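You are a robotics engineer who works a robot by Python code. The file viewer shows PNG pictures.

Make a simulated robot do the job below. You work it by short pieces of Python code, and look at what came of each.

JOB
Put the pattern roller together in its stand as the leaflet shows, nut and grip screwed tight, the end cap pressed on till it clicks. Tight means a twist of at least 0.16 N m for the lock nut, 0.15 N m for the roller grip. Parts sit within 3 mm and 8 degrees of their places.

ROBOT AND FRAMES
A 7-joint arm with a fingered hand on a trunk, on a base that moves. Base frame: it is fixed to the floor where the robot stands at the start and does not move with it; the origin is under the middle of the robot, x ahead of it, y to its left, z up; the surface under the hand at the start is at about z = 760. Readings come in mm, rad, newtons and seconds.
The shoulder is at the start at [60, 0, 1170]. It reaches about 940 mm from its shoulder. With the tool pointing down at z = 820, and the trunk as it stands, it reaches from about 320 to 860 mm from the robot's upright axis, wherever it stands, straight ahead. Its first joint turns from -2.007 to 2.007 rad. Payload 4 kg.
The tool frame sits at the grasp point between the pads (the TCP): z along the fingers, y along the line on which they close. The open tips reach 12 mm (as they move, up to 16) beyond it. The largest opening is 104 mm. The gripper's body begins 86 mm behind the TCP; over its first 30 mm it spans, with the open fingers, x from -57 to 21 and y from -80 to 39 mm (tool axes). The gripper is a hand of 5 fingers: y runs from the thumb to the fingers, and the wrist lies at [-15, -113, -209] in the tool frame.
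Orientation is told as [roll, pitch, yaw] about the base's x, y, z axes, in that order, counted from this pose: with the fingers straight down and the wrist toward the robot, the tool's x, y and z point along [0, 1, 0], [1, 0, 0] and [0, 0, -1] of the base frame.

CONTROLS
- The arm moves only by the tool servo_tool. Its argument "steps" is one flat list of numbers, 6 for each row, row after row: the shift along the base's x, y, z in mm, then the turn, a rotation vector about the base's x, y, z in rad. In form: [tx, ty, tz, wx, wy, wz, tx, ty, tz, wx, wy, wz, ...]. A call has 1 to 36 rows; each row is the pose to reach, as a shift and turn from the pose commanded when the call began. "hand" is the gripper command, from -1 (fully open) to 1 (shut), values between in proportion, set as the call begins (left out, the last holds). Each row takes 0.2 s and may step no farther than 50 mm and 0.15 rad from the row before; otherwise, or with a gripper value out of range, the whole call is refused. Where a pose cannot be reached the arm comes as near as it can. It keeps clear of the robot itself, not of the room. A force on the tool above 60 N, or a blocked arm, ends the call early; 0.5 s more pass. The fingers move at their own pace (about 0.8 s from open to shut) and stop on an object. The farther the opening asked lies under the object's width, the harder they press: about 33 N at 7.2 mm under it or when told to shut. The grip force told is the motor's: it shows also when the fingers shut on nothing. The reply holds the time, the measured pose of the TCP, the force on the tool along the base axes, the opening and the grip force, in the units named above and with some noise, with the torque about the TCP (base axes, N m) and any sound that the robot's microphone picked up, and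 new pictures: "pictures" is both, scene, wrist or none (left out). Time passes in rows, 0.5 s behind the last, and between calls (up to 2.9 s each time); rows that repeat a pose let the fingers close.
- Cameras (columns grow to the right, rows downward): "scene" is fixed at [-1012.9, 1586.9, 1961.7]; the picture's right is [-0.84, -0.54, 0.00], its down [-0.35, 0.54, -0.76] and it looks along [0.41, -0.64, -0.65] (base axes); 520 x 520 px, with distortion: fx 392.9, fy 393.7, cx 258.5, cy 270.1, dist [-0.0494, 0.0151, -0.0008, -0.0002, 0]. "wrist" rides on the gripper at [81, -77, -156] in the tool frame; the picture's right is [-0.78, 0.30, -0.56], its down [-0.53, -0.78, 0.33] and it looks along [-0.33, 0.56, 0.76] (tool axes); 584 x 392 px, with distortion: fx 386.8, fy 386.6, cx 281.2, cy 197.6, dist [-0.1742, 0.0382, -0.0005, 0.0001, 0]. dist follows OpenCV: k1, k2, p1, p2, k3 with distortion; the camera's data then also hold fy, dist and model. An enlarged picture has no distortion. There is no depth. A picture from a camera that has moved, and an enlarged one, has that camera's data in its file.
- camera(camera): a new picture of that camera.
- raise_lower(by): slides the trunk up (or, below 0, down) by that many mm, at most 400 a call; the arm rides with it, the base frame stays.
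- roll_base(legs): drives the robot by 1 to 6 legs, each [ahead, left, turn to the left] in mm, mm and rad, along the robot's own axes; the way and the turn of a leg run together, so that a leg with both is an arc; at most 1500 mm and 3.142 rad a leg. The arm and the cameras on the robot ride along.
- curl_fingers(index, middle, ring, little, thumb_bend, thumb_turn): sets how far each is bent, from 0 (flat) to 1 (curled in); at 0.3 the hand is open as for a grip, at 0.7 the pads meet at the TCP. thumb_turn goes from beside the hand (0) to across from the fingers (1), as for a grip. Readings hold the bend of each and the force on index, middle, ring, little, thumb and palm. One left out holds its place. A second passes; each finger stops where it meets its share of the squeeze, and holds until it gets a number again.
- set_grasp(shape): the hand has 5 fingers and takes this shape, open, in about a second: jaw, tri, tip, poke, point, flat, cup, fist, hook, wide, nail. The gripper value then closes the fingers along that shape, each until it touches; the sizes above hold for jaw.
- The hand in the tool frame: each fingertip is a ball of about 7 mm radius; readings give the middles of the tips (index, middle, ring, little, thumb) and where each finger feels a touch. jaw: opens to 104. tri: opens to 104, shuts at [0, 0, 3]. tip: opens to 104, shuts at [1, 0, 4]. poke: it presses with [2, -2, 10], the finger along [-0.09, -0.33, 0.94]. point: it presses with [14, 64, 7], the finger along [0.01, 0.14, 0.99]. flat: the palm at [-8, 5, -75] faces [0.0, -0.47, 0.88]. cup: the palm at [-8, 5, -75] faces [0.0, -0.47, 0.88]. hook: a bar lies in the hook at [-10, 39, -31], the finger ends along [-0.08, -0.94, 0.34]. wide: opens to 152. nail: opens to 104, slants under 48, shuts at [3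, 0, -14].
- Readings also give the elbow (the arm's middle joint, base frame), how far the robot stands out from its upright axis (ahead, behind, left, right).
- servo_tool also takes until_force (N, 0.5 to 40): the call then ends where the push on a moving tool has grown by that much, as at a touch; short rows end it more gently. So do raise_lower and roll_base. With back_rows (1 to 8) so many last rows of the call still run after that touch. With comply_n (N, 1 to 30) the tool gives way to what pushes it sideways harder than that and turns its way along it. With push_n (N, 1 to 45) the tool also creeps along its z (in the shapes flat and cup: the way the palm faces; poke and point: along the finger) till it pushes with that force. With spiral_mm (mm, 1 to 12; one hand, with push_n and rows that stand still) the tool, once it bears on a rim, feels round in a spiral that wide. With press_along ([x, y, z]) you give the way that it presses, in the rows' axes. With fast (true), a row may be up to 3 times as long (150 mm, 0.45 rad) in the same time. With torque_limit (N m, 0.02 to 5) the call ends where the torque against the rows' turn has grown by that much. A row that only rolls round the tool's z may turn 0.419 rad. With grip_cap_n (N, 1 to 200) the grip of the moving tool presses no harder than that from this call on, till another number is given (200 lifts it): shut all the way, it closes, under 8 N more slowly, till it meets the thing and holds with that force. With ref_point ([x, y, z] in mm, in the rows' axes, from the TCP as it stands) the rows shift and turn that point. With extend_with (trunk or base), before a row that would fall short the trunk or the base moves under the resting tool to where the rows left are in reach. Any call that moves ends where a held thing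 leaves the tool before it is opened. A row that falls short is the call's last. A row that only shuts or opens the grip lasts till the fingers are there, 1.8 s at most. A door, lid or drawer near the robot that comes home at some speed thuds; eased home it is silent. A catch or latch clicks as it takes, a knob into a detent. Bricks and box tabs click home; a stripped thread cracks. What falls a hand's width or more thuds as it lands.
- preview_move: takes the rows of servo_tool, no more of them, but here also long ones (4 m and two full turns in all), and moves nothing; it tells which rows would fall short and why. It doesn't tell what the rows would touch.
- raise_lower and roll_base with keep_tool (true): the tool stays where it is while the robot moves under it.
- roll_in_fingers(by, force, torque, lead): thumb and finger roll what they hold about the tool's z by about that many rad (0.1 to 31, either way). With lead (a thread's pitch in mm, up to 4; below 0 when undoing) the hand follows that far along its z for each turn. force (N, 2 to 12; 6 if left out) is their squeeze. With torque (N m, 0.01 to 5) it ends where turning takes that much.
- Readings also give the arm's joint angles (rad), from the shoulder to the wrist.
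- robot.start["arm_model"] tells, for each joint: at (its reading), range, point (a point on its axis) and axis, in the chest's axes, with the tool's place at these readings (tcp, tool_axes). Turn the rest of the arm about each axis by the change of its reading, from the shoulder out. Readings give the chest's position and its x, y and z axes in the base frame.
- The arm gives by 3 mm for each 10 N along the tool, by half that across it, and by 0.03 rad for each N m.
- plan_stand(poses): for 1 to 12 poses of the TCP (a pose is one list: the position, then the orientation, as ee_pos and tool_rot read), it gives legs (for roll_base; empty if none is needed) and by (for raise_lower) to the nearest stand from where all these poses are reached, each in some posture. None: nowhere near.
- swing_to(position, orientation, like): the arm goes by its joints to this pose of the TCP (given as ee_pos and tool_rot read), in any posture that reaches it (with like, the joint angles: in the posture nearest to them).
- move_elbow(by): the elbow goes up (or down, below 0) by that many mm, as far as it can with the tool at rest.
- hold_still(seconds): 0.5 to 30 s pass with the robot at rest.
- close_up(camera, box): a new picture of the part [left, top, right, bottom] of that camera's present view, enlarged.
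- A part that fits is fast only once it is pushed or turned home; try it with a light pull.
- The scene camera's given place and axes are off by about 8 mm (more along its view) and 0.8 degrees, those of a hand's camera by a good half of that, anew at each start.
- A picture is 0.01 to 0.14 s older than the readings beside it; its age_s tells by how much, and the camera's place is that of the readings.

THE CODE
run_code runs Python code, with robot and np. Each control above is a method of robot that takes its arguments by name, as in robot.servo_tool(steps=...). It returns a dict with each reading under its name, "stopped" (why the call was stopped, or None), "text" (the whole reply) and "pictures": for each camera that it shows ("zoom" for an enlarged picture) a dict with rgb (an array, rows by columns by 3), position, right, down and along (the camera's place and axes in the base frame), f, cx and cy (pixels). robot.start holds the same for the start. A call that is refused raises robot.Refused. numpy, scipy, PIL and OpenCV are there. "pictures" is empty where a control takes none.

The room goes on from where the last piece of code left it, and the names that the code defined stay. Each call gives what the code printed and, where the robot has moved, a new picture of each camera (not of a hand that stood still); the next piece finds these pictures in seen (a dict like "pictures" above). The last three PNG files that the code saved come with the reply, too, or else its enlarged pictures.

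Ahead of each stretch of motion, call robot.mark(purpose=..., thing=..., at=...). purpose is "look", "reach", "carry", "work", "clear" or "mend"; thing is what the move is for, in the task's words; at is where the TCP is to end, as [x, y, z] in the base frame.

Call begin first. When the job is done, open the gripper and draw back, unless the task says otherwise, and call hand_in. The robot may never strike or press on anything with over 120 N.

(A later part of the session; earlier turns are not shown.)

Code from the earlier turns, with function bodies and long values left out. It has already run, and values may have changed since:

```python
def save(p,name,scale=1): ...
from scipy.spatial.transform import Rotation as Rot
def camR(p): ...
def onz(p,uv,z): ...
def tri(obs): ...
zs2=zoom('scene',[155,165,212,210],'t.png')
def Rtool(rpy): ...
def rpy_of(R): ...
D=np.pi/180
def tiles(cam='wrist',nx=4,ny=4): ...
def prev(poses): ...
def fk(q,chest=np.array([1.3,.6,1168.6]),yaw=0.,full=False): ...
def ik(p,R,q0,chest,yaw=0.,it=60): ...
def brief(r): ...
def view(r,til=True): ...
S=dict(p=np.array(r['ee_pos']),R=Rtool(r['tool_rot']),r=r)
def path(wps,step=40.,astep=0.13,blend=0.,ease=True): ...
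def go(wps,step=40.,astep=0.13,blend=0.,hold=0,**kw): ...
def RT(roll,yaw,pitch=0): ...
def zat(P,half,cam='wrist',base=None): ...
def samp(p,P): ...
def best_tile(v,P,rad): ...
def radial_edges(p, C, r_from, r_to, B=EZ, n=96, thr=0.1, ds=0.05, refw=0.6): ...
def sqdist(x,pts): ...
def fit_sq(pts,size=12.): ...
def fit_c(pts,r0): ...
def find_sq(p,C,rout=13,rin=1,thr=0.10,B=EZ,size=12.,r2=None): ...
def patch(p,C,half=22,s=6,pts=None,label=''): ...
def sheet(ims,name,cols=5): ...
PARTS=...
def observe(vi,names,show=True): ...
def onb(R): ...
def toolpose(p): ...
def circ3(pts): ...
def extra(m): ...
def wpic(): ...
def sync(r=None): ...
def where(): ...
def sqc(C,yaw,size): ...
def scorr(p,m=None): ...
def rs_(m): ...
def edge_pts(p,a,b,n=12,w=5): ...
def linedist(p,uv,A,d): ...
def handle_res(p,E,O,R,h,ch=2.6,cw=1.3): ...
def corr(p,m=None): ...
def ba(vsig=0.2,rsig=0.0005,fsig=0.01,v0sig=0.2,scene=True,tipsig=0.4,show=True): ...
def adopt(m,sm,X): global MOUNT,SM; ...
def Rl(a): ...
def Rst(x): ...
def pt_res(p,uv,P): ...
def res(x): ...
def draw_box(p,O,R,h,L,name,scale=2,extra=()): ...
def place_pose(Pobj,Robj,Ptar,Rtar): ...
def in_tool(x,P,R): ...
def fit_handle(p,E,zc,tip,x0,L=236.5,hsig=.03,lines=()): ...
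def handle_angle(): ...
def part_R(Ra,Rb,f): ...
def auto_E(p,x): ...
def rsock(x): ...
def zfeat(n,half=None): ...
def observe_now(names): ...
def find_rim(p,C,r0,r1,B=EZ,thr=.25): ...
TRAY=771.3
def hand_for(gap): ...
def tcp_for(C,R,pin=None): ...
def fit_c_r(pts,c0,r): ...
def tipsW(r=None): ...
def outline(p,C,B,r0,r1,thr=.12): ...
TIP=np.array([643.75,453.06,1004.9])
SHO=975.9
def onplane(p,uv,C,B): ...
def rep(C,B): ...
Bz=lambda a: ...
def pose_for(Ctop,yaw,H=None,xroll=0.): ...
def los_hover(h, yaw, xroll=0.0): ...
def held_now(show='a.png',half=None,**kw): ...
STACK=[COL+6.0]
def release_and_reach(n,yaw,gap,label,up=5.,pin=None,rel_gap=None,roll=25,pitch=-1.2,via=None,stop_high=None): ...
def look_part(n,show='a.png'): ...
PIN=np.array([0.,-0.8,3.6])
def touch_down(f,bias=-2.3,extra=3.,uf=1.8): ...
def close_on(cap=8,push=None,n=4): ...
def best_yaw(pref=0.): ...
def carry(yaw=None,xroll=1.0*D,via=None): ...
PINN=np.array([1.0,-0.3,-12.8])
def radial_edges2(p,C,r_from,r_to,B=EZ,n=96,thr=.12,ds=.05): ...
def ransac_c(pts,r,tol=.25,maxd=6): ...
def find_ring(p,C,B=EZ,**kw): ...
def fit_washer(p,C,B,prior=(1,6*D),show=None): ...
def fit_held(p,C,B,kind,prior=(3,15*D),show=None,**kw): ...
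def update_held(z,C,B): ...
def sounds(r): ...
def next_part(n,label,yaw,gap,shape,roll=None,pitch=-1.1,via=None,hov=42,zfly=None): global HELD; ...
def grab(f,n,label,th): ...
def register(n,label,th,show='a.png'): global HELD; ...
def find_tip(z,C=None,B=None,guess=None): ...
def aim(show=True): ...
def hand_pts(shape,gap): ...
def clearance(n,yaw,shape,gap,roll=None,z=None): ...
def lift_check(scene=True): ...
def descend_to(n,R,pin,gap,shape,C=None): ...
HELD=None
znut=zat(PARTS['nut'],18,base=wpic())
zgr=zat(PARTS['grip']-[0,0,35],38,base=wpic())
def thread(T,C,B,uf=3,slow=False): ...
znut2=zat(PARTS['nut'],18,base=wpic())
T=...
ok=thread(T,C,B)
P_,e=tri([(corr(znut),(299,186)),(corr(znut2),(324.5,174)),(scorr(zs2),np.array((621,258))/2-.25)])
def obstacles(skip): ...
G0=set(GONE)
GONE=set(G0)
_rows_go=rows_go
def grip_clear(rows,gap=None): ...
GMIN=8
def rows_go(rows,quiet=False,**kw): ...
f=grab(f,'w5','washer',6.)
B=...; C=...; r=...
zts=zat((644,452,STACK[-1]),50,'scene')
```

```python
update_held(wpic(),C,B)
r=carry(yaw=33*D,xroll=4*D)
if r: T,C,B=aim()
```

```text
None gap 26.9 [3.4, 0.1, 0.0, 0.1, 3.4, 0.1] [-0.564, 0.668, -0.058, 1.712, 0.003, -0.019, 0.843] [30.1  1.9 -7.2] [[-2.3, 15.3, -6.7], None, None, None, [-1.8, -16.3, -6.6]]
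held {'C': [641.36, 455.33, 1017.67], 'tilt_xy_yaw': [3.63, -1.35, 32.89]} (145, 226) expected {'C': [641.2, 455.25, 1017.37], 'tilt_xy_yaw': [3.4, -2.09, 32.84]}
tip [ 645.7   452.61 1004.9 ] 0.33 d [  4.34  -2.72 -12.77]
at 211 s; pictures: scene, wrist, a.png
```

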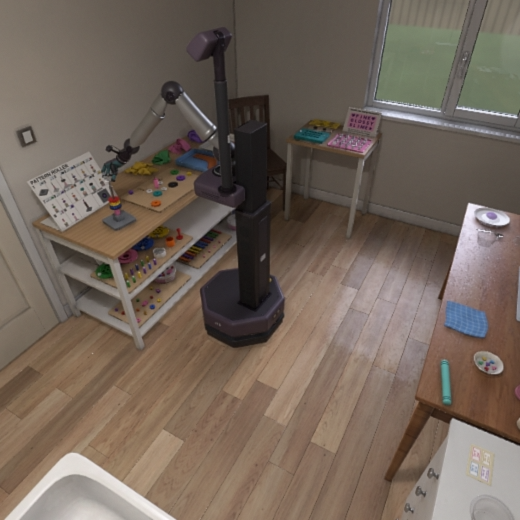

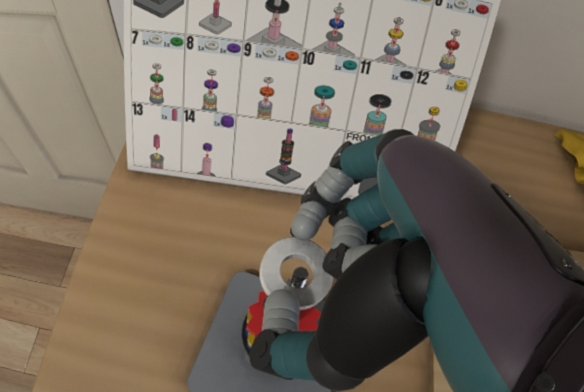

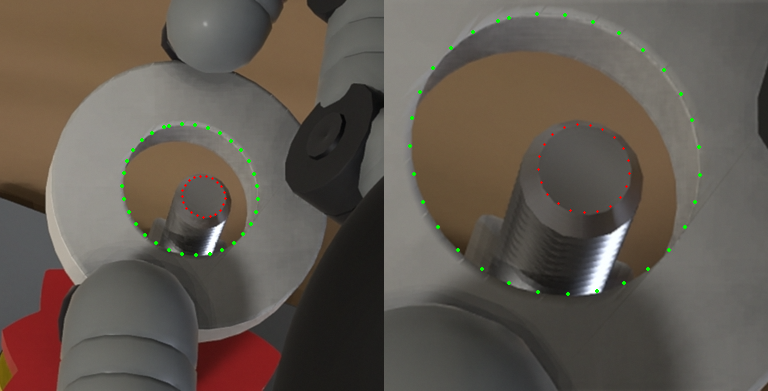

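```python
ok=thread(T,C,B);print(ok)
if ok:
    f=next_part('green','green wheel',-37.8,66,'tip')
    f=grab(f,'green','green wheel',11.)
    zts=zat((644,452,STACK[-1]),50,'scene');save(zts,'c.png')
```

```text
A None [-0.5, -0.6, 0.4] top 971.9 seat 909.9 xy err [-2.4 -0.5] 26.9 [3.4, 0.1, 0.1, 0.0, 3.5, 0.0] []
B None [-0.3, -0.2, 0.2] top 913.0 26.9 [3.5, 0.0, 0.0, 0.0, 3.6, 0.1] []
True
green [ 766.6 -141.9  782.1] moved [ 2.1 -0.8] yaw 37.1 n 72 tips [ 814.9 -178.   824.5] [ 721.2 -104.8  822.4] off [ -1.5  -0.4 -41.4]
None [0.4, -0.7, -0.4] 64.1 [0.0, 0.1, 0.0, 0.0, 0.1, 0.0] [0.773, 1.414, 0.464, 1.105, -0.85, -0.014, 0.805] []
green [ 766.8 -140.6  782.1] moved [2.3 0.4] yaw 37.1 n 86 tips [ 797.6 -162.2  786.9] [ 735.8 -115.4  785.7] off [ 0.1 -1.8 -4.3]
touch [0.7, -0.7, 0.5] [0.0, 0.0, 0.1, 0.1, 0.1, 0.0] [ 797.5 -169.3  781.2] [ 732.9 -119.6  780.4]
gap 49.4 [8.4, 0.2, 0.0, 0.0, 8.3, 0.0] [1.2, -0.1, 0.2] [-0.7, 31.3, 4.1] [-0.1, -34.2, 3.1] [[-0.4, 26.9, 4.5], None, None, None, [0.4, -28.3, 3.2]]
green [ 765.5 -142.7  782.1] moved [ 1.  -1.7] yaw 36.1 n 96 tips [ 789.3 -162.3  782.1] [ 737.6 -122.1  782. ] off [ 2.  -0.5  0. ]
size 12.73 dz 0.2
in tool [0.4 0.4 3.8]
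at 228 s; pictures: scene, wrist, a.png, c.png
```

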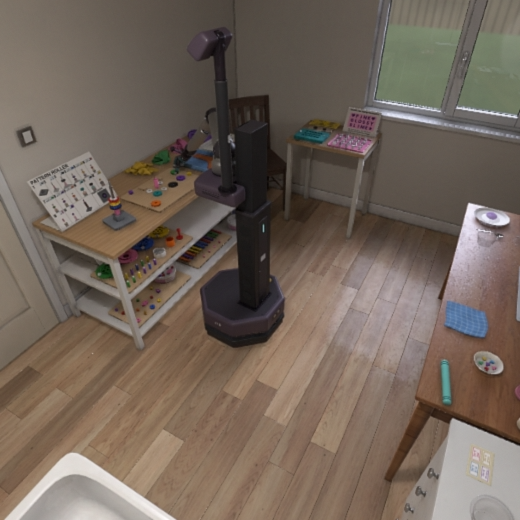

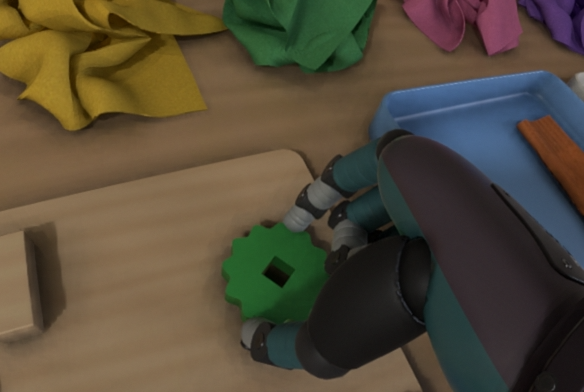

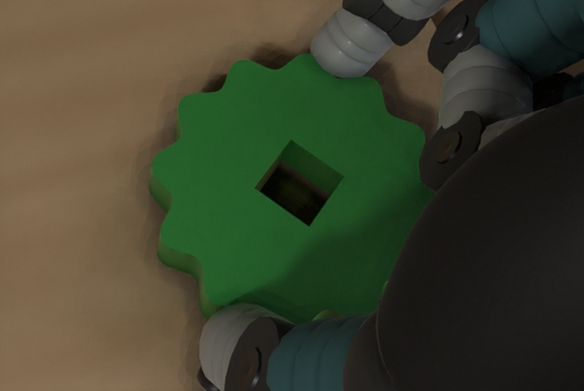

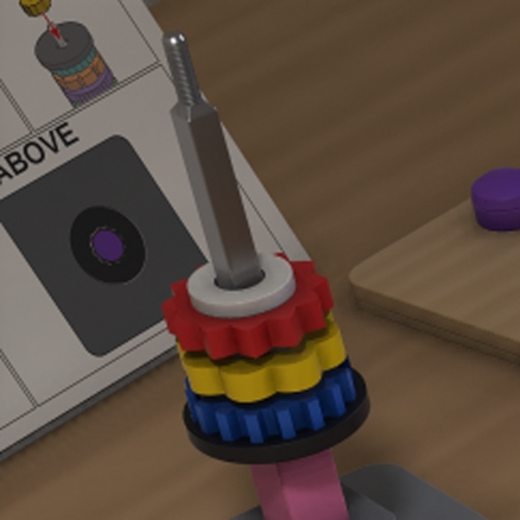

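```python
r=carry()
if r: T,C,B=aim()
print(np.round(S['p']-toolpose(wpic())[0],1))
```

```text
None gap 49.0 [7.6, 0.0, 0.0, 0.0, 7.6, 0.0] [-0.159, 0.67, 0.38, 1.696, -0.675, 0.047, 1.042] [26.1 -1.2  7.9] [[0.2, 26.5, 4.4], None, None, None, [0.1, -28.5, 3.3]]
held {'C': [640.12, 450.46, 1025.35], 'tilt_xy_yaw': [1.26, -0.44, 82.32]} (96, 125) expected {'C': [640.15, 450.67, 1024.9], 'tilt_xy_yaw': [0.2, -0.95, 81.85]}
tip [ 643.6   453.21 1004.9 ] 0.39 d [  3.48   2.75 -20.45]
[-2.1  1.8 -2. ]
at 234 s; pictures: scene, wrist, a.png
```

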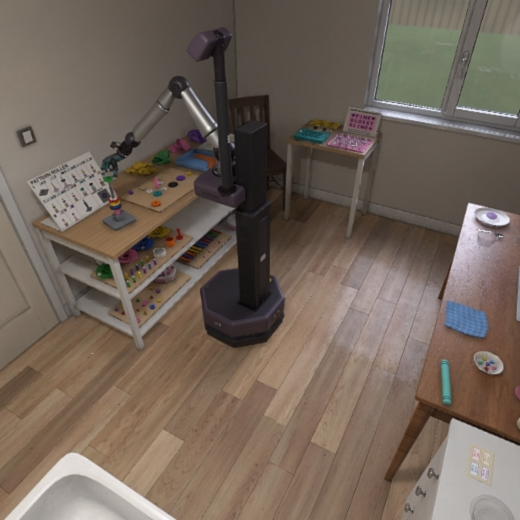

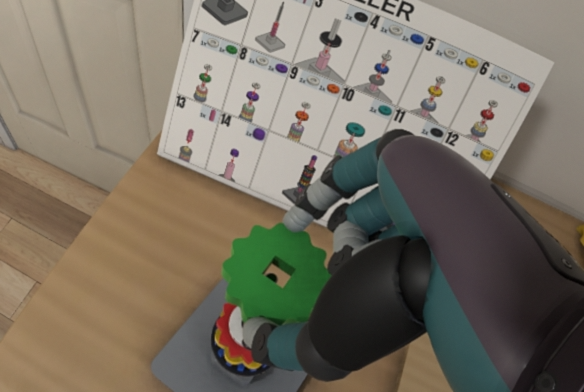

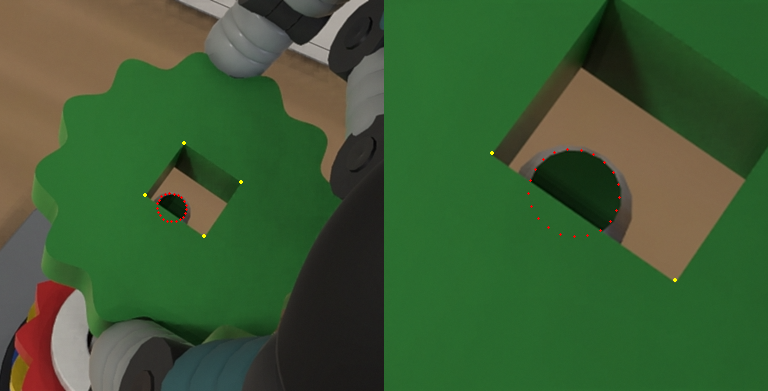

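```python
ok=thread(T,C,B);print(ok)
# the grip's place from two wrist views and the scene
save(zgr,'a.png',2)
print([(y,clearance('w2',y,'nail',43,23),clearance('w2',y,'tip',104,23,z=TRAY+8.3+41)) for y in (-20,-25,-30,-35)])
```

```text
A None [-0.3, 0.7, 0.1] top 974.7 seat 920.9 xy err [-0.9  1.3] 49.0 [7.5, 0.0, 0.1, 0.0, 7.4, 0.1] []
B None [-0.4, 0.7, -1.2] top 923.5 49.0 [7.7, 0.0, 0.1, 0.1, 7.4, 0.0] []
True
[(-20, (5.1, 'blk2'), (7.4, 'grip')), (-25, (4.1, 'blk2'), (12.1, 'grip')), (-30, (3.7, 'blk2'), (16.8, 'grip')), (-35, (3.6, 'blk2'), (21.5, 'grip'))]
at 238 s; pictures: scene, wrist, a.png
```

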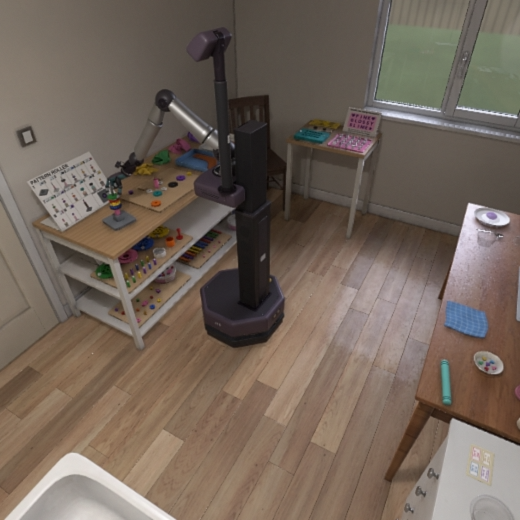

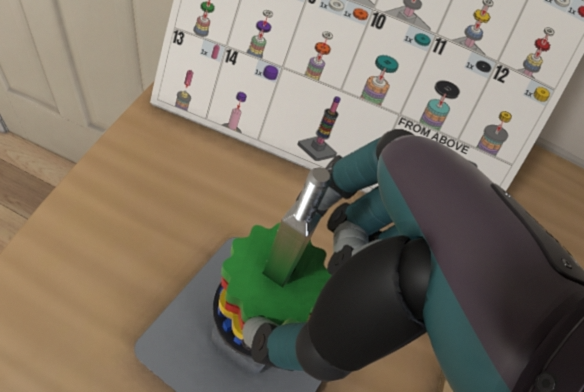

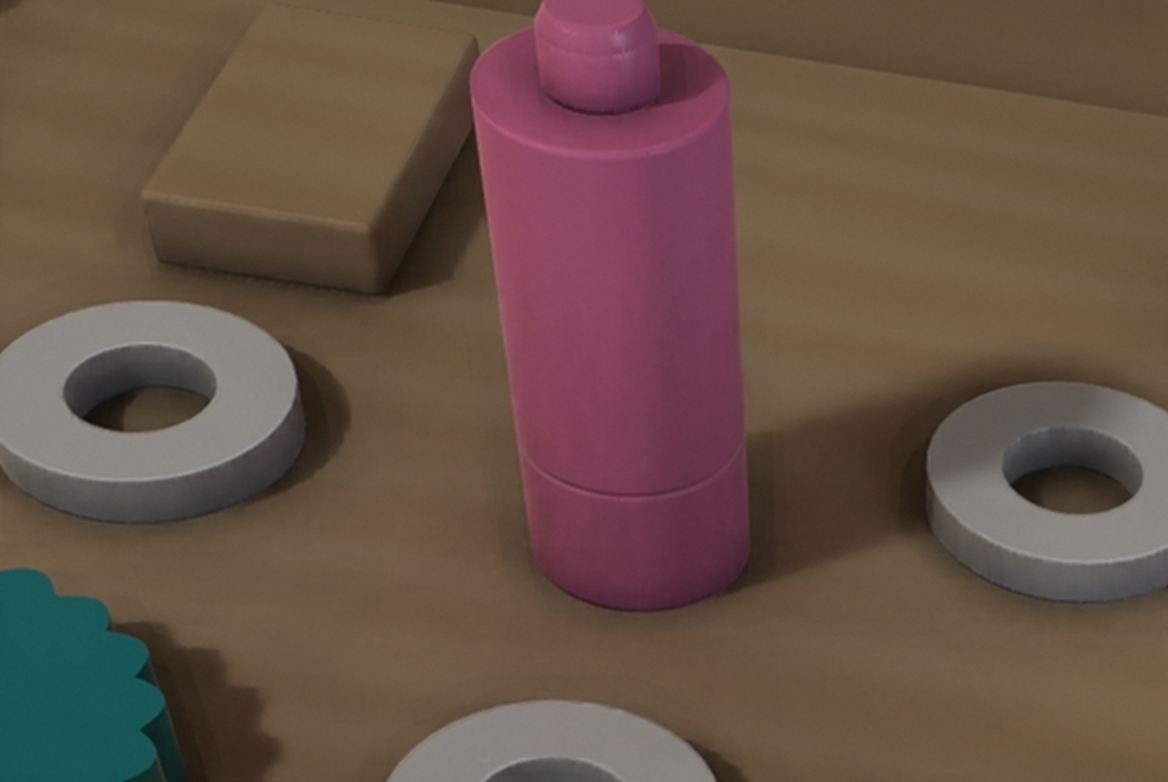

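```python
q=corr(zgr);pb=onz(q,np.array([(540,568),(575,596),(645,610),(705,597),(742,568)])/2-.25,771.3);c,n=fit_c_r(pb,[725,70],12.7);print(c,n,circ3(pb[:,:2]))
for zt_ in (826,828,830): print(zt_,circ3(onz(q,np.array([(471,85),(495,128),(550,152),(610,157),(690,143),(731,100),(700,47),(505,40)])/2-.25,zt_)[:,:2]))
PARTS['grip'][:2]=c
def next_part(n,label,yaw,gap,shape,roll=None,pitch=-1.1,via=None,hov=42,zfly=None,descend=True):
    global HELD
    sync();roll=roll or (30 if shape=='nail' else 25);R=RT(roll,yaw,pitch);pin=PINN if shape=='nail' else PIN
    Pg=tcp_for([*PARTS[n][:2],TRAY+8.3],R,pin)
    side=S['R'][:,0].copy();side[2]=0;side/=np.linalg.norm(side)
    p1=S['p']-side*42+[0,0,12];was=S['r']['shape']
    rel=45 if was=='nail' else 74 if HELD['kind']=='disc' else 68
    Hv=Pg+[0,0,hov+(14 if shape=='nail' else 0)]
    zt=zfly or max(858,min(p1[2],900))
    wps=[(S['p']+[0,0,4],None,5),(p1,None,22)]+(via or [])+[(np.r_[Hv[:2]+0.12*(p1-Hv)[:2],zt],R,45),(Hv,R,26)]
    rows=np.r_[np.zeros((2,6)),path(wps,blend=1.2)]
    pv=robot.preview_move(steps=[float(x) for x in rows.ravel()])['text']
    if 'every row' not in pv: print(pv);return None
    c=grip_clear(rows,rel)
    if c<GMIN: print('too near the grip',c);return None
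    k=2+int(np.nonzero(np.linalg.norm(rows[2:,:3],axis=1)>38)[0][0])+1
    robot.mark(purpose='clear',thing=HELD['n'],at=list(S['p']+rows[k-1,:3]))
    r=rows_go(rows[:k],hand=hand_for(rel),quiet=True);HELD=None
    if r['stopped'] or sounds(r) or max(r['finger forces'])>1: brief(r);print(sounds(r));return None
    robot.mark(purpose='reach',thing=label,at=list(Pg))
    r=go(wps[2:],blend=1.2,quiet=True)
    if r['stopped'] or sounds(r): brief(r);print(sounds(r));return None
    if was!=shape: S['r']=robot.set_grasp(shape=shape)
    f=look_part(n,None)
    if not descend: return f
    return descend_to(n,R,pin,gap,shape,f['C'] if f is not None and np.linalg.norm(f['C']-PARTS[n])<12 else None)
def descend_to(n,R,pin,gap,shape,C=None):
    Pg=tcp_for([*(PARTS[n] if C is None else C)[:2],TRAY+8.3],R,pin)
    sync();wps=[(Pg+[0,0,27],R,13 if shape=='nail' else 16)] if S['p'][2]>Pg[2]+30 else []
    rows=path(wps+[(Pg+[0,0,9],R,10),(Pg+[0,0,6],R,3)],astep=.06,blend=1)
    r=_rows_go(rows,hand=hand_for(gap),quiet=True)
    print(r['stopped'],r['force'],r['finger_gap'],r['finger forces'],r['joint angles'],sounds(r));return look_part(n)
print(clearance('w2',-33,'nail',43,23))
f=next_part('w2','washer',-33,44,'nail',roll=23)
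z=zat(S['p']+[15,0,25],55,'scene');save(z,'c.png',1.5)
```

```text
[726.32293442  69.40985549] 5 (array([726.76433914,  69.4771559 ]), np.float64(13.06717060855767))
826 (array([727.90993286,  69.84117913]), np.float64(13.225910738242797))
828 (array([724.39632884,  68.65636962]), np.float64(13.029506709349159))
830 (array([720.88272483,  67.47156011]), np.float64(12.833102680445947))
(3.6, 'blk2')
too near the grip 3.0683339662035696
at 238 s; pictures: scene, wrist, c.png
```

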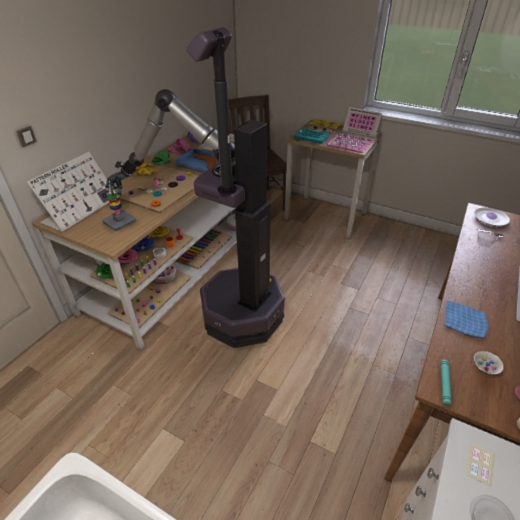

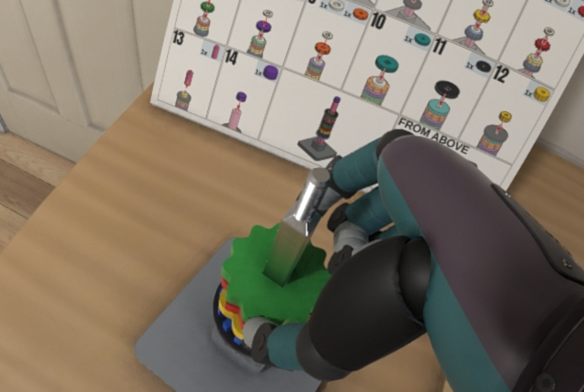

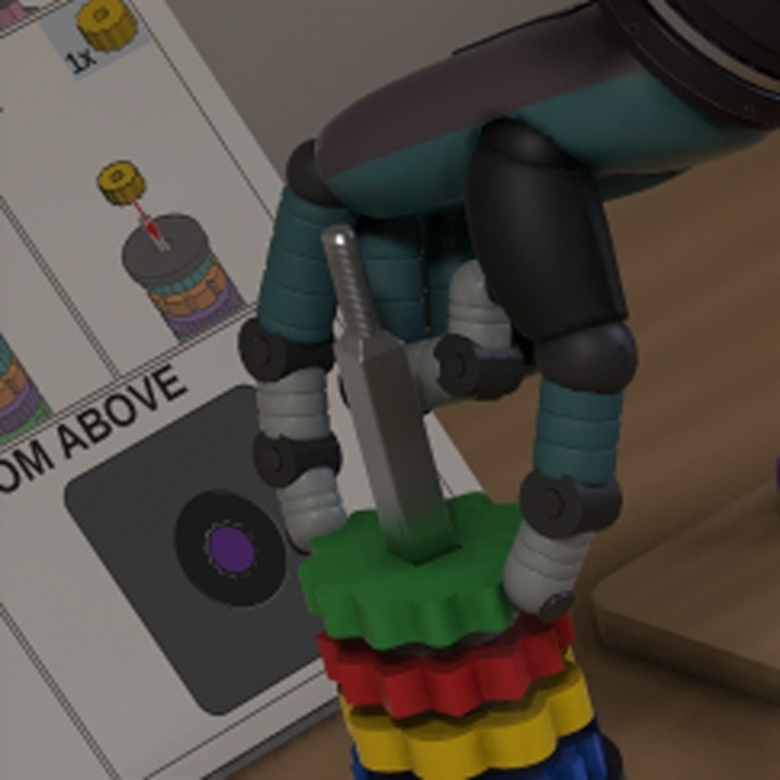

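```python
def plan_next(n,yaw,shape,roll,via=None,hov=42,zfly=None,pitch=-1.1):
    sync();R=RT(roll,yaw,pitch);pin=PINN if shape=='nail' else PIN
    Pg=tcp_for([*PARTS[n][:2],TRAY+8.3],R,pin)
    side=S['R'][:,0].copy();side[2]=0;side/=np.linalg.norm(side)
    p1=S['p']-side*42+[0,0,12];was=S['r']['shape']
    rel=45 if was=='nail' else 74 if HELD['kind']=='disc' else 68
    Hv=Pg+[0,0,hov+(14 if shape=='nail' else 0)]
    zt=zfly or max(858,min(p1[2],900))
    wps=[(S['p']+[0,0,4],None,5),(p1,None,22)]+(via or [])+[(np.r_[Hv[:2]+0.12*(p1-Hv)[:2],zt],R,45),(Hv,R,26)]
    rows=np.r_[np.zeros((2,6)),path(wps,blend=1.2)]
    return grip_clear(rows,rel),Hv,rows
for yaw in (-33,-36,-40):
    print(yaw,clearance('w2',yaw,'nail',44,23),[ (h,round(plan_next('w2',yaw,'nail',23,hov=h)[0],1)) for h in (42,50,58)])
c,Hv,rows=plan_next('w2',-33,'nail',23)
print(Hv)
for k in range(len(rows)): print(np.round(S['p']+rows[k,:3]),round(grip_clear(np.array([rows[k]]*1),68),1))
```

```text
-33 (3.6, 'blk2') [(42, np.float64(3.1)), (50, np.float64(5.5)), (58, np.float64(7.9))]
-36 (3.6, 'blk2') [(42, np.float64(5.0)), (50, np.float64(7.6)), (58, np.float64(9.9))]
-40 (3.6, 'blk2') [(42, np.float64(7.7)), (50, np.float64(10.4)), (58, np.float64(12.4))]
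[673.96374354  66.65260576 823.43480935]
[643. 450. 926.] 99
[643. 450. 926.] 99
[643. 449. 928.] 99
[644. 439. 932.] 99
[647. 420. 936.] 99
[650. 390. 936.] 99
[653. 349. 931.] 99
[656. 307. 925.] 99
[659. 265. 920.] 99
[662. 224. 915.] 99
[665. 182. 909.] 99
[669. 140. 904.] 71.5
[671. 107. 894.] 49.8
[672.  94. 874.] 28.6
[673.  82. 853.] 8.3
[674.  71. 832.] 6.0
[674.  67. 823.] 9.3
at 238 s; pictures: none, as the robot has not moved
```

```python
print(plan_next('w2',-39,'nail',23,hov=54)[0])
f=next_part('w2','washer',-39,44,'nail',roll=23,hov=54)
```

```text
10.35783369587509
w2 [671.9  62.  777.2] moved [ 0.6 -1.5] yaw 0.0 n 181 tips [720.6  30.8 836.4] [629.5 104.2 835.3] off [ -3.2  -5.5 -58.7]
None [0.4, 0.4, 0.0] 44.8 [0.0, 0.0, 0.1, 0.0, 0.0, 0.1] [-0.115, 1.236, -0.328, 1.712, -0.159, -0.538, 1.107] []
w2 [672.   62.3 777.2] moved [ 0.8 -1.2] yaw 0.0 n 124 tips [693.7  42.1 783.8] [648.1  79.3 783.2] off [ 1.1  1.6 -6.3]
at 247 s; pictures: scene, wrist, a.png
```

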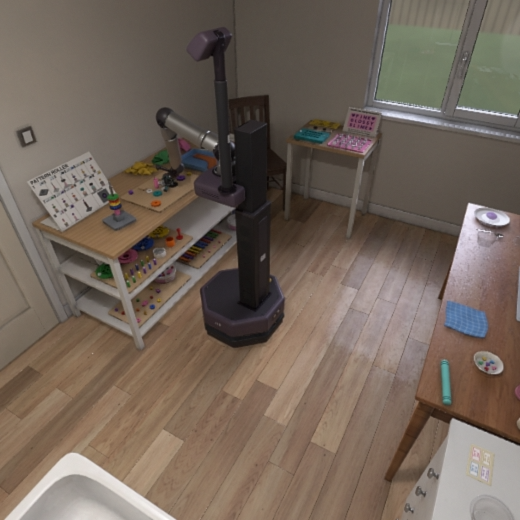

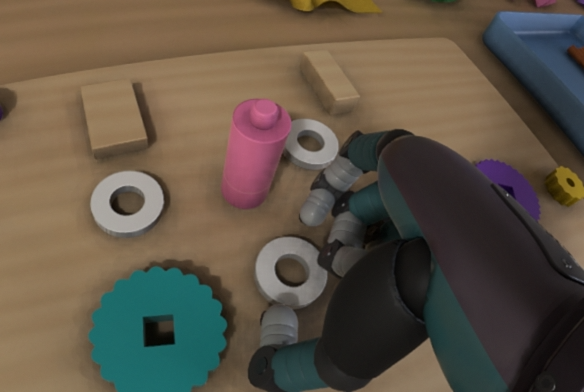

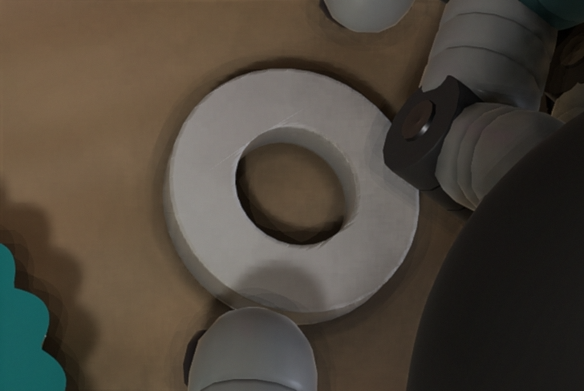

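```python
f=grab(f,'w2','washer',6)
if f is not None:
    lift_check(False)
    z,C,B=held_now('a.png',prior=(1.5,8*D))
```

```text
touch [0.6, 0.0, 0.3] [0.0, 0.0, 0.0, 0.1, 0.0, 0.2] [694.6  46.5 780.4] [648.9  83.5 779.8]
gap 29.4 [5.9, 0.0, 0.0, 0.0, 6.3, 0.0] [-0.2, 0.1, 3.0] [2.8, 21.1, -14.2] [1.5, -24.1, -14.2] [[2.0, 15.0, -10.1], None, None, None, [-1.1, -18.4, -8.4]]
w2 [672.2  65.  777.2] moved [0.9 1.5] yaw 0.0 n 108 tips [690.1  52.8 780.6] [654.2  80.3 779.2] off [ 0.  -1.5 -2.7]
dz 0.2 (135, 225)
in tool [  0.1  -0.6 -12.3]
None 28.6 [4.5, 0.0, 0.1, 0.0, 4.3, 0.0] [2.8, 21.1, -14.2] [2.6, -23.3, -15.4] [[1.3, 15.5, -8.0], None, None, None, [-2.2, -17.4, -7.9]]
held {'C': [672.9, 63.23, 791.39], 'tilt_xy_yaw': [-0.31, 0.68, -0.08]} (128, 223) expected {'C': [672.51, 63.64, 792.91], 'tilt_xy_yaw': [0.05, 0.13, -0.08]}
at 252 s; pictures: scene, wrist, a.png
```

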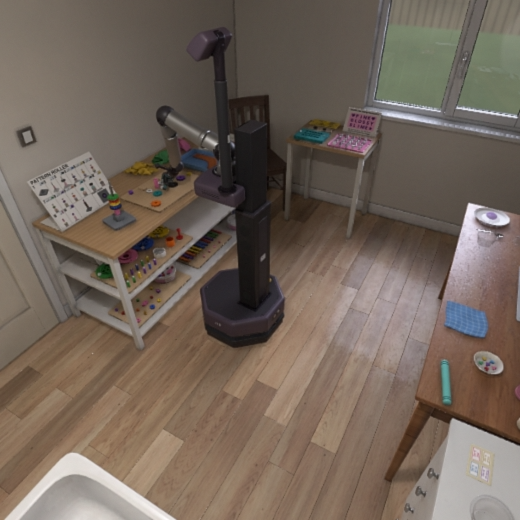

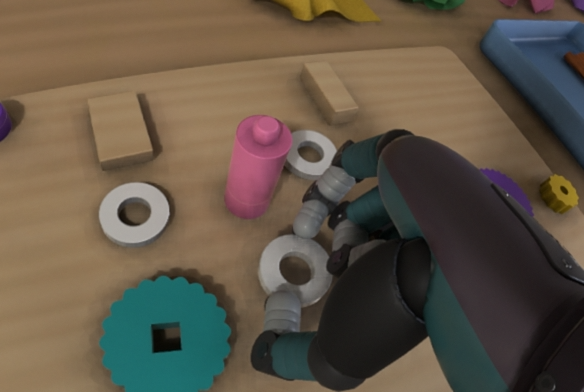

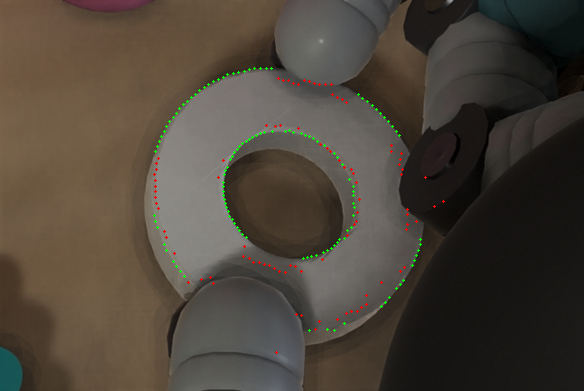

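```python
update_held(wpic(),C,B)
try:
    r=carry(yaw=34*D,xroll=5*D)
    T,C,B=aim()
except Exception as e: print(e)
```

```text
None gap 28.6 [4.3, 0.0, 0.0, 0.1, 4.2, 0.0] [-0.618, 0.667, -0.124, 1.738, -0.264, -0.07, 1.082] [28.6 -0.6 -5.2] [[0.5, 15.9, -8.0], None, None, None, [-2.1, -17.5, -9.3]]
held {'C': [637.37, 454.82, 1019.14], 'tilt_xy_yaw': [3.92, -1.24, 33.8]} (152, 222) expected {'C': [637.4, 454.69, 1018.74], 'tilt_xy_yaw': [4.44, -2.91, 33.67]}
tip [ 644.05  454.56 1004.9 ] 0.36 d [  6.68  -0.26 -14.24]
at 256 s; pictures: scene, wrist, a.png
```

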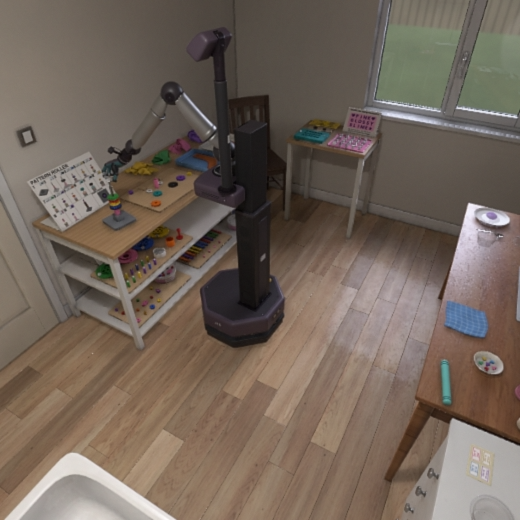

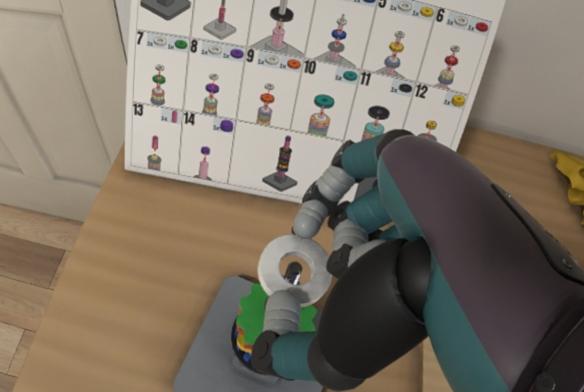

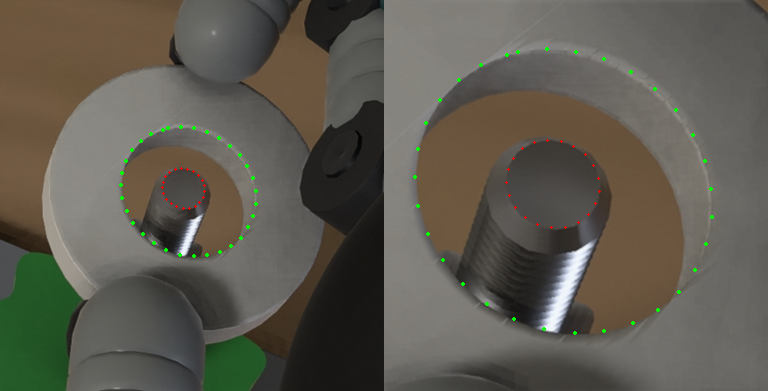

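```python
ok=thread(T,C,B);print(ok,STACK)
print([(y,clearance('purple',y,'tip',66)) for y in (-5,-10,-17,-25,-35)])
```

```text
A None [0.1, -0.2, -0.7] top 971.5 seat 926.9 xy err [1.8 0.4] 29.9 [2.2, 0.0, 0.0, 0.0, 2.4, 0.0] []
B None [0.6, 0.9, 0.3] top 928.7 29.9 [2.4, 0.1, 0.1, 0.0, 2.2, 0.0] []
True [858.9, 869.9, 875.9, 886.9, 892.9, 903.9, 909.9, 920.9, 926.9]
[(-5, (15.3, 'nut')), (-10, (14.8, 'nut')), (-17, (14.1, 'nut')), (-25, (13.2, 'nut')), (-35, (10.7, 'nut'))]
at 260 s; pictures: scene, wrist
```

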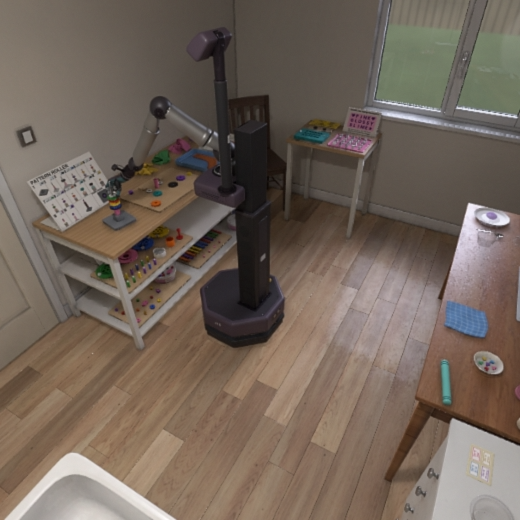

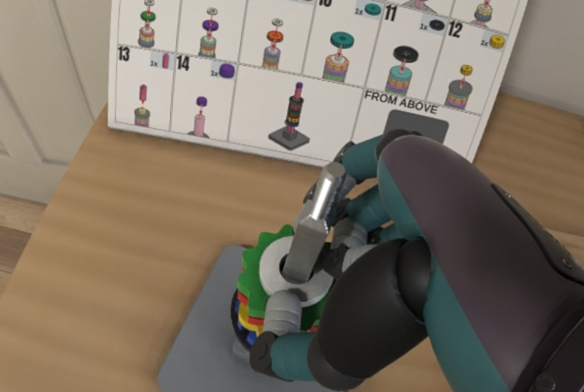

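```python
z1=robot.close_up(camera='wrist',box=[100,0,330,154]);save(z1['pictures']['zoom'],'a.png',1.5)
z2=robot.close_up(camera='wrist',box=[300,0,530,154]);save(z2['pictures']['zoom'],'b.png',1.5)
```

```text
at 260 s; pictures: a.png, b.png
```

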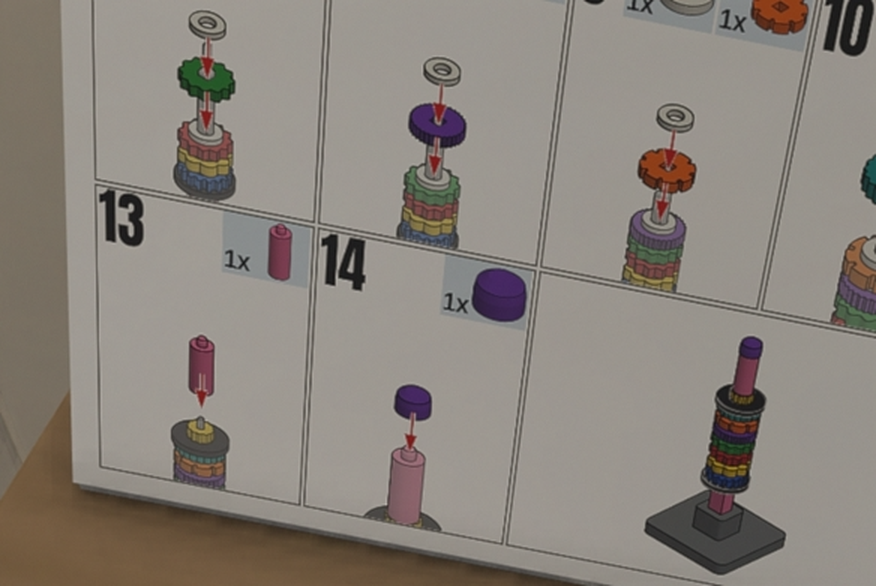

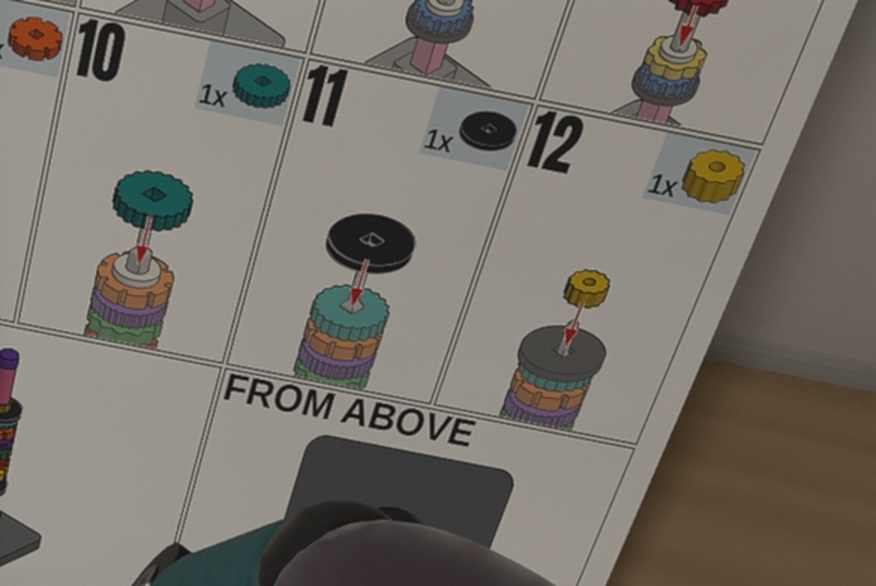

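```python
PARTS['nut']=np.array([668.8,-174.4,781.5])
print(plan_next('purple',-17,'tip',25)[0])
f=next_part('purple','purple wheel',-17,66,'tip',roll=25)
```

```text
79.7822570467153
purple [674.6 -98.2 782.1] moved [-0.6  0.1] yaw -25.9 n 96 tips [ 732.1 -118.6  826. ] [622.2 -84.2 824.8] off [ -2.5   3.1 -43.3]
None [0.7, 0.8, 0.8] 69.0 [0.1, 0.0, 0.1, 0.0, 0.0, 0.0] [0.508, 1.272, -0.155, 1.365, -1.339, -0.648, 1.44] []
purple [675.1 -98.9 782.1] moved [-0.1 -0.5] yaw -25.8 n 96 tips [ 714.5 -106.5  784.5] [638.6 -84.7 782.9] off [-1.4 -3.3 -1.7]
at 270 s; pictures: scene, wrist, a.png
```

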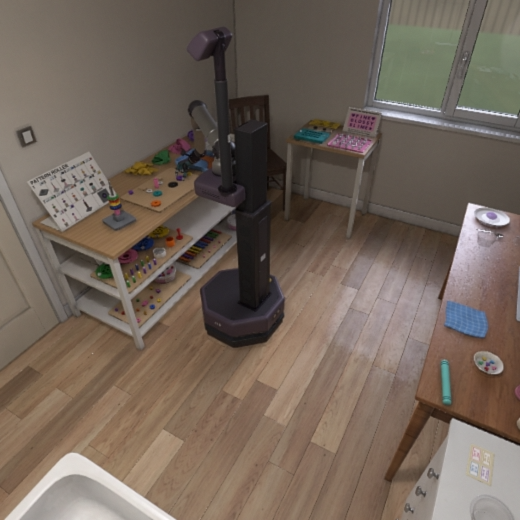

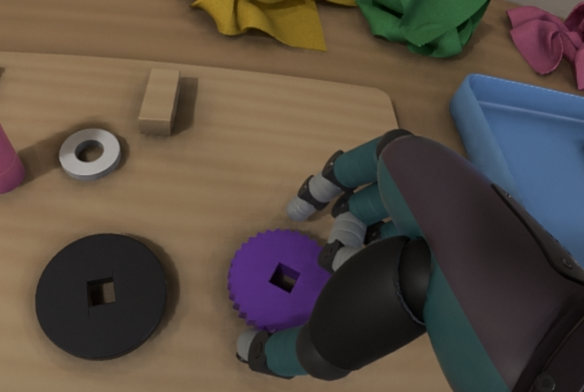

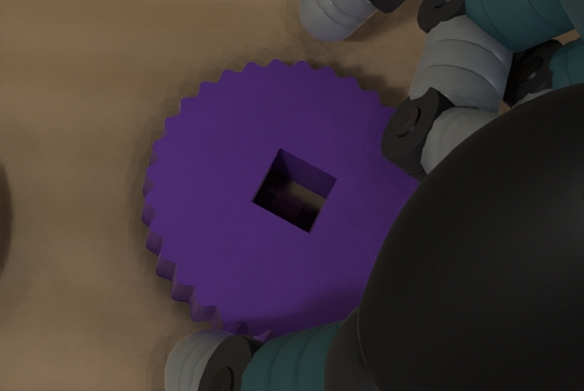

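```python
f=grab(f,'purple','purple wheel',11)
r=S['r']
if f is not None and min(r['finger forces'][0],r['finger forces'][4])>5 and r['finger_gap']>48:
    r=carry()
    if r is not None and not r['stopped']: T,C,B=aim()
```

```text
touch [0.0, 0.4, 0.3] [0.0, 0.0, 0.0, 0.0, 0.0, 0.0] [ 713.8 -110.9  780.3] [636.6 -87.4 779.9]
gap 51.0 [7.4, 0.0, 0.0, 0.0, 7.3, 0.0] [0.1, 0.2, 0.4] [-0.1, 33.5, 4.2] [-0.9, -32.1, 2.9] [[-1.3, 29.2, 4.0], None, None, None, [-1.4, -26.9, 3.0]]
purple [ 675.2 -100.5  782.1] moved [-0.1 -2.1] yaw -26.1 n 96 tips [ 706.  -109.3  780.5] [642.8 -91.6 780.1] off [ 0.8 -0.   1.8]
size 12.61 dz -1.5
in tool [-0.3  2.2  3.4]
None gap 50.3 [7.5, 0.0, 0.1, 0.1, 7.4, 0.1] [-0.431, 0.618, 0.08, 1.731, -1.03, 0.012, 1.637] [25.8 -1.2  0.8] [[-1.0, 28.6, 3.5], None, None, None, [-0.9, -27.2, 2.8]]
held {'C': [638.44, 452.36, 1025.06], 'tilt_xy_yaw': [0.11, -1.21, -8.15]} (96, 133) expected {'C': [638.01, 452.68, 1025.29], 'tilt_xy_yaw': [0.63, -0.02, -8.42]}
tip [ 643.6   453.66 1004.9 ] 0.4 d [  5.16   1.3  -20.16]
at 278 s; pictures: scene, wrist, a.png
```

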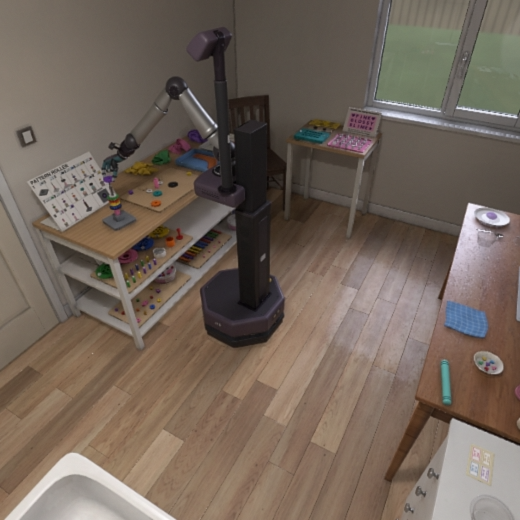

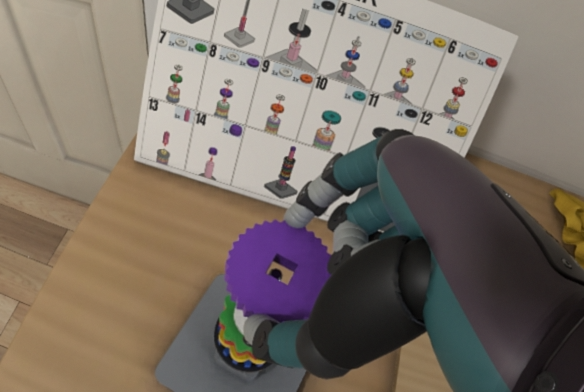

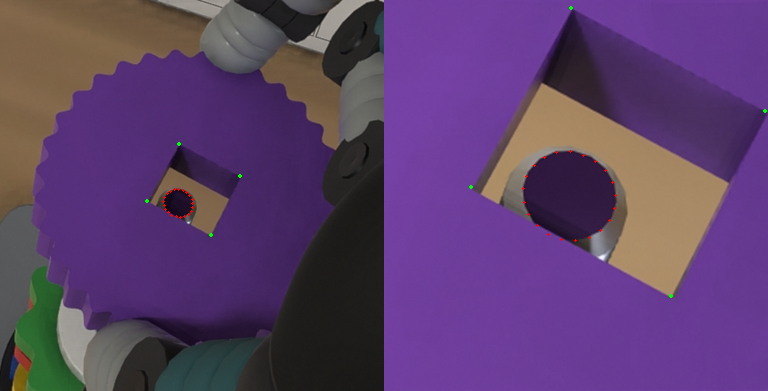

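```python
ok=thread(T,C,B);print(ok,STACK)
for n in ('w4','w1'):
    res=[]
    for yaw in range(-130,100,5):
        for roll in (10,15,20,25,30):
            c=clearance(n,yaw,'nail',44,roll)
            res.append((c[0],c[1],yaw,roll))
    res.sort(reverse=True);print(n,res[:25])
```

```text
A None [0.5, 0.6, 0.0] top 975.0 seat 937.9 xy err [-0.4  1.3] 50.3 [7.3, 0.0, 0.1, 0.0, 7.5, 0.0] []
B None [0.1, 0.2, 1.6] top 940.0 50.3 [7.4, 0.1, 0.0, 0.0, 7.5, 0.1] []
True [858.9, 869.9, 875.9, 886.9, 892.9, 903.9, 909.9, 920.9, 926.9, 937.9]
w4 [(11.1, 'block2', 70, 10), (10.9, 'grip', 75, 15), (10.0, 'grip', 75, 10), (9.3, 'block2', 65, 10), (8.8, 'block2', 70, 15), (8.0, 'grip', 80, 20), (7.9, 'block2', 75, 20), (7.9, 'block2', 60, 10), (7.3, 'block2', 80, 25), (7.1, 'grip', 80, 15), (6.9, 'block2', 65, 15), (6.8, 'block2', 55, 10), (6.7, 'grip', -120, 10), (6.2, 'grip', 80, 10), (6.1, 'block2', 70, 20), (6.1, 'block2', 50, 10), (6.0, 'grip', 85, 30), (5.7, 'block2', 45, 10), (5.3, 'block2', 40, 10), (5.2, 'grip', 85, 25), (5.2, 'block2', 60, 15), (5.0, 'block2', 80, 30), (4.6, 'grip', -125, 10), (4.5, 'block2', 65, 20), (4.5, 'blk2', 35, 10)]
w1 [(7.0, 'grip', 45, 10), (6.0, 'teal', -120, 10), (6.0, 'teal', -125, 10), (6.0, 'teal', -130, 10), (4.9, 'teal', 40, 10), (4.8, 'grip', 40, 15), (3.9, 'grip', 50, 10), (3.9, 'grip', -115, 10), (3.2, 'teal', -115, 15), (3.2, 'teal', -120, 15), (3.2, 'teal', -125, 15), (3.2, 'teal', -130, 15), (2.0, 'teal', 35, 20), (1.8, 'grip', -110, 15), (1.6, 'grip', 45, 15), (1.4, 'teal', 35, 15), (1.0, 'grip', 55, 10), (0.8, 'teal', 35, 10), (0.4, 'teal', -110, 20), (0.3, 'teal', -115, 20), (0.3, 'teal', -120, 20), (0.3, 'teal', -125, 20), (0.3, 'teal', -130, 20), (-0.5, 'grip', -105, 20), (-0.7, 'grip', 40, 20)]
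at 282 s; pictures: scene, wrist
```

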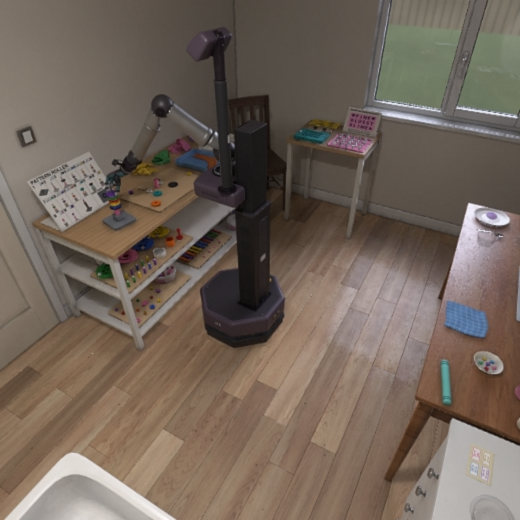

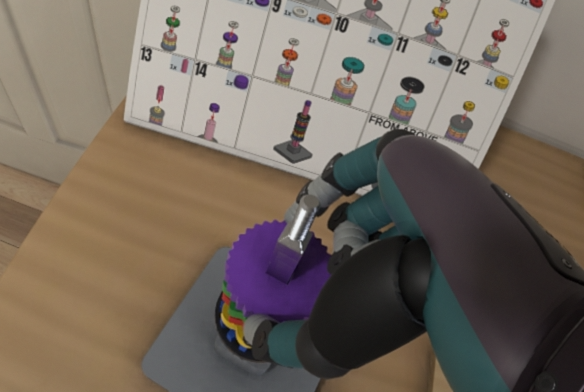

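```python
def axle_clear(shape,gap,roll,ztop,pin=None):
    R=RT(roll,0,-1.1);P=tcp_for([0,0,ztop+2],R,PINN if shape=='nail' else PIN);Q,Rr=hand_pts(shape,gap);Q=P+Q@R.T
    m=99
    for dz in np.arange(0,60,3):
        W=Q+[0,0,dz];dh=np.linalg.norm(W[:,:2],axis=1);rad=np.where(W[:,2]<SHO,8,4);dh=dh-rad;d2=W[:,2]-TIP[2]
        m=min(m,(np.where((dh>0)&(d2>0),np.hypot(dh,d2),np.maximum(dh,d2))-Rr).min())
    return round(m,1)
for zt in (926.9,943.9,960.9):
    print(zt,[(ro,axle_clear('nail',29,ro,zt)) for ro in (10,15,20,23,25,28)])
for yaw,roll in ((72,20),(75,20),(78,22),(75,17)):
    c,Hv,rows=plan_next('w4',yaw,'nail',roll,hov=46)
    print(yaw,roll,clearance('w4',yaw,'nail',44,roll),round(c,1),len(rows),robot.preview_move(steps=[float(x) for x in rows.ravel()])['text'][:300])
```

```text
926.9 [(10, np.float64(-9.7)), (15, np.float64(-3.7)), (20, np.float64(-1.2)), (23, np.float64(-0.7)), (25, np.float64(-0.3)), (28, np.float64(0.2))]
943.9 [(10, np.float64(-3.5)), (15, np.float64(-2.3)), (20, np.float64(-1.2)), (23, np.float64(-0.7)), (25, np.float64(-0.3)), (28, np.float64(0.2))]
960.9 [(10, np.float64(0.5)), (15, np.float64(1.7)), (20, np.float64(-1.2)), (23, np.float64(-0.7)), (25, np.float64(-0.3)), (28, np.float64(0.2))]
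72 20 (6.8, 'block2') 6.0 19 would fall short: row 17, 18, 19 (row 17: joint 4 at its end (1 is at the shoulder); short by 10.0 mm and 0.0 rad; no clear posture reaches the last pose from here; it does with the base 100.0 mm ahead and 0.0 to the left; it does with the tool turned by [-0.157, -0.506, -0.017] rad about the base a
75 20 (7.9, 'block2') 4.0 20 would fall short: row 18, 19, 20 (row 18: joint 4 at its end (1 is at the shoulder); short by 27.0 mm and 0.0 rad; no clear posture reaches the last pose from here; it does with the base 100.0 mm ahead and 0.0 to the left; it does with the tool turned by [-0.14, -0.506, -0.017] rad about the base ax
78 22 (7.9, 'block2') 1.1 20 would fall short: row 17, 18, 19, 20 (row 17: joint 4 at its end (1 is at the shoulder); short by 26.0 mm and 0.017 rad; no clear posture reaches the last pose from here; it does with the base 100.0 mm ahead and 0.0 to the left and the trunk moved by -150.0; it does with the tool turned by [-0.105, 
75 17 (10.2, 'block2') 4.8 20 would fall short: row 18, 19, 20 (row 18: joint 4 at its end (1 is at the shoulder); short by 6.0 mm and 0.0 rad; no clear posture reaches the last pose from here; it does with the base 100.0 mm ahead and 0.0 to the left; it does with the tool turned by [-0.14, -0.506, -0.017] rad about the base axe
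at 282 s; pictures: scene, wrist
```

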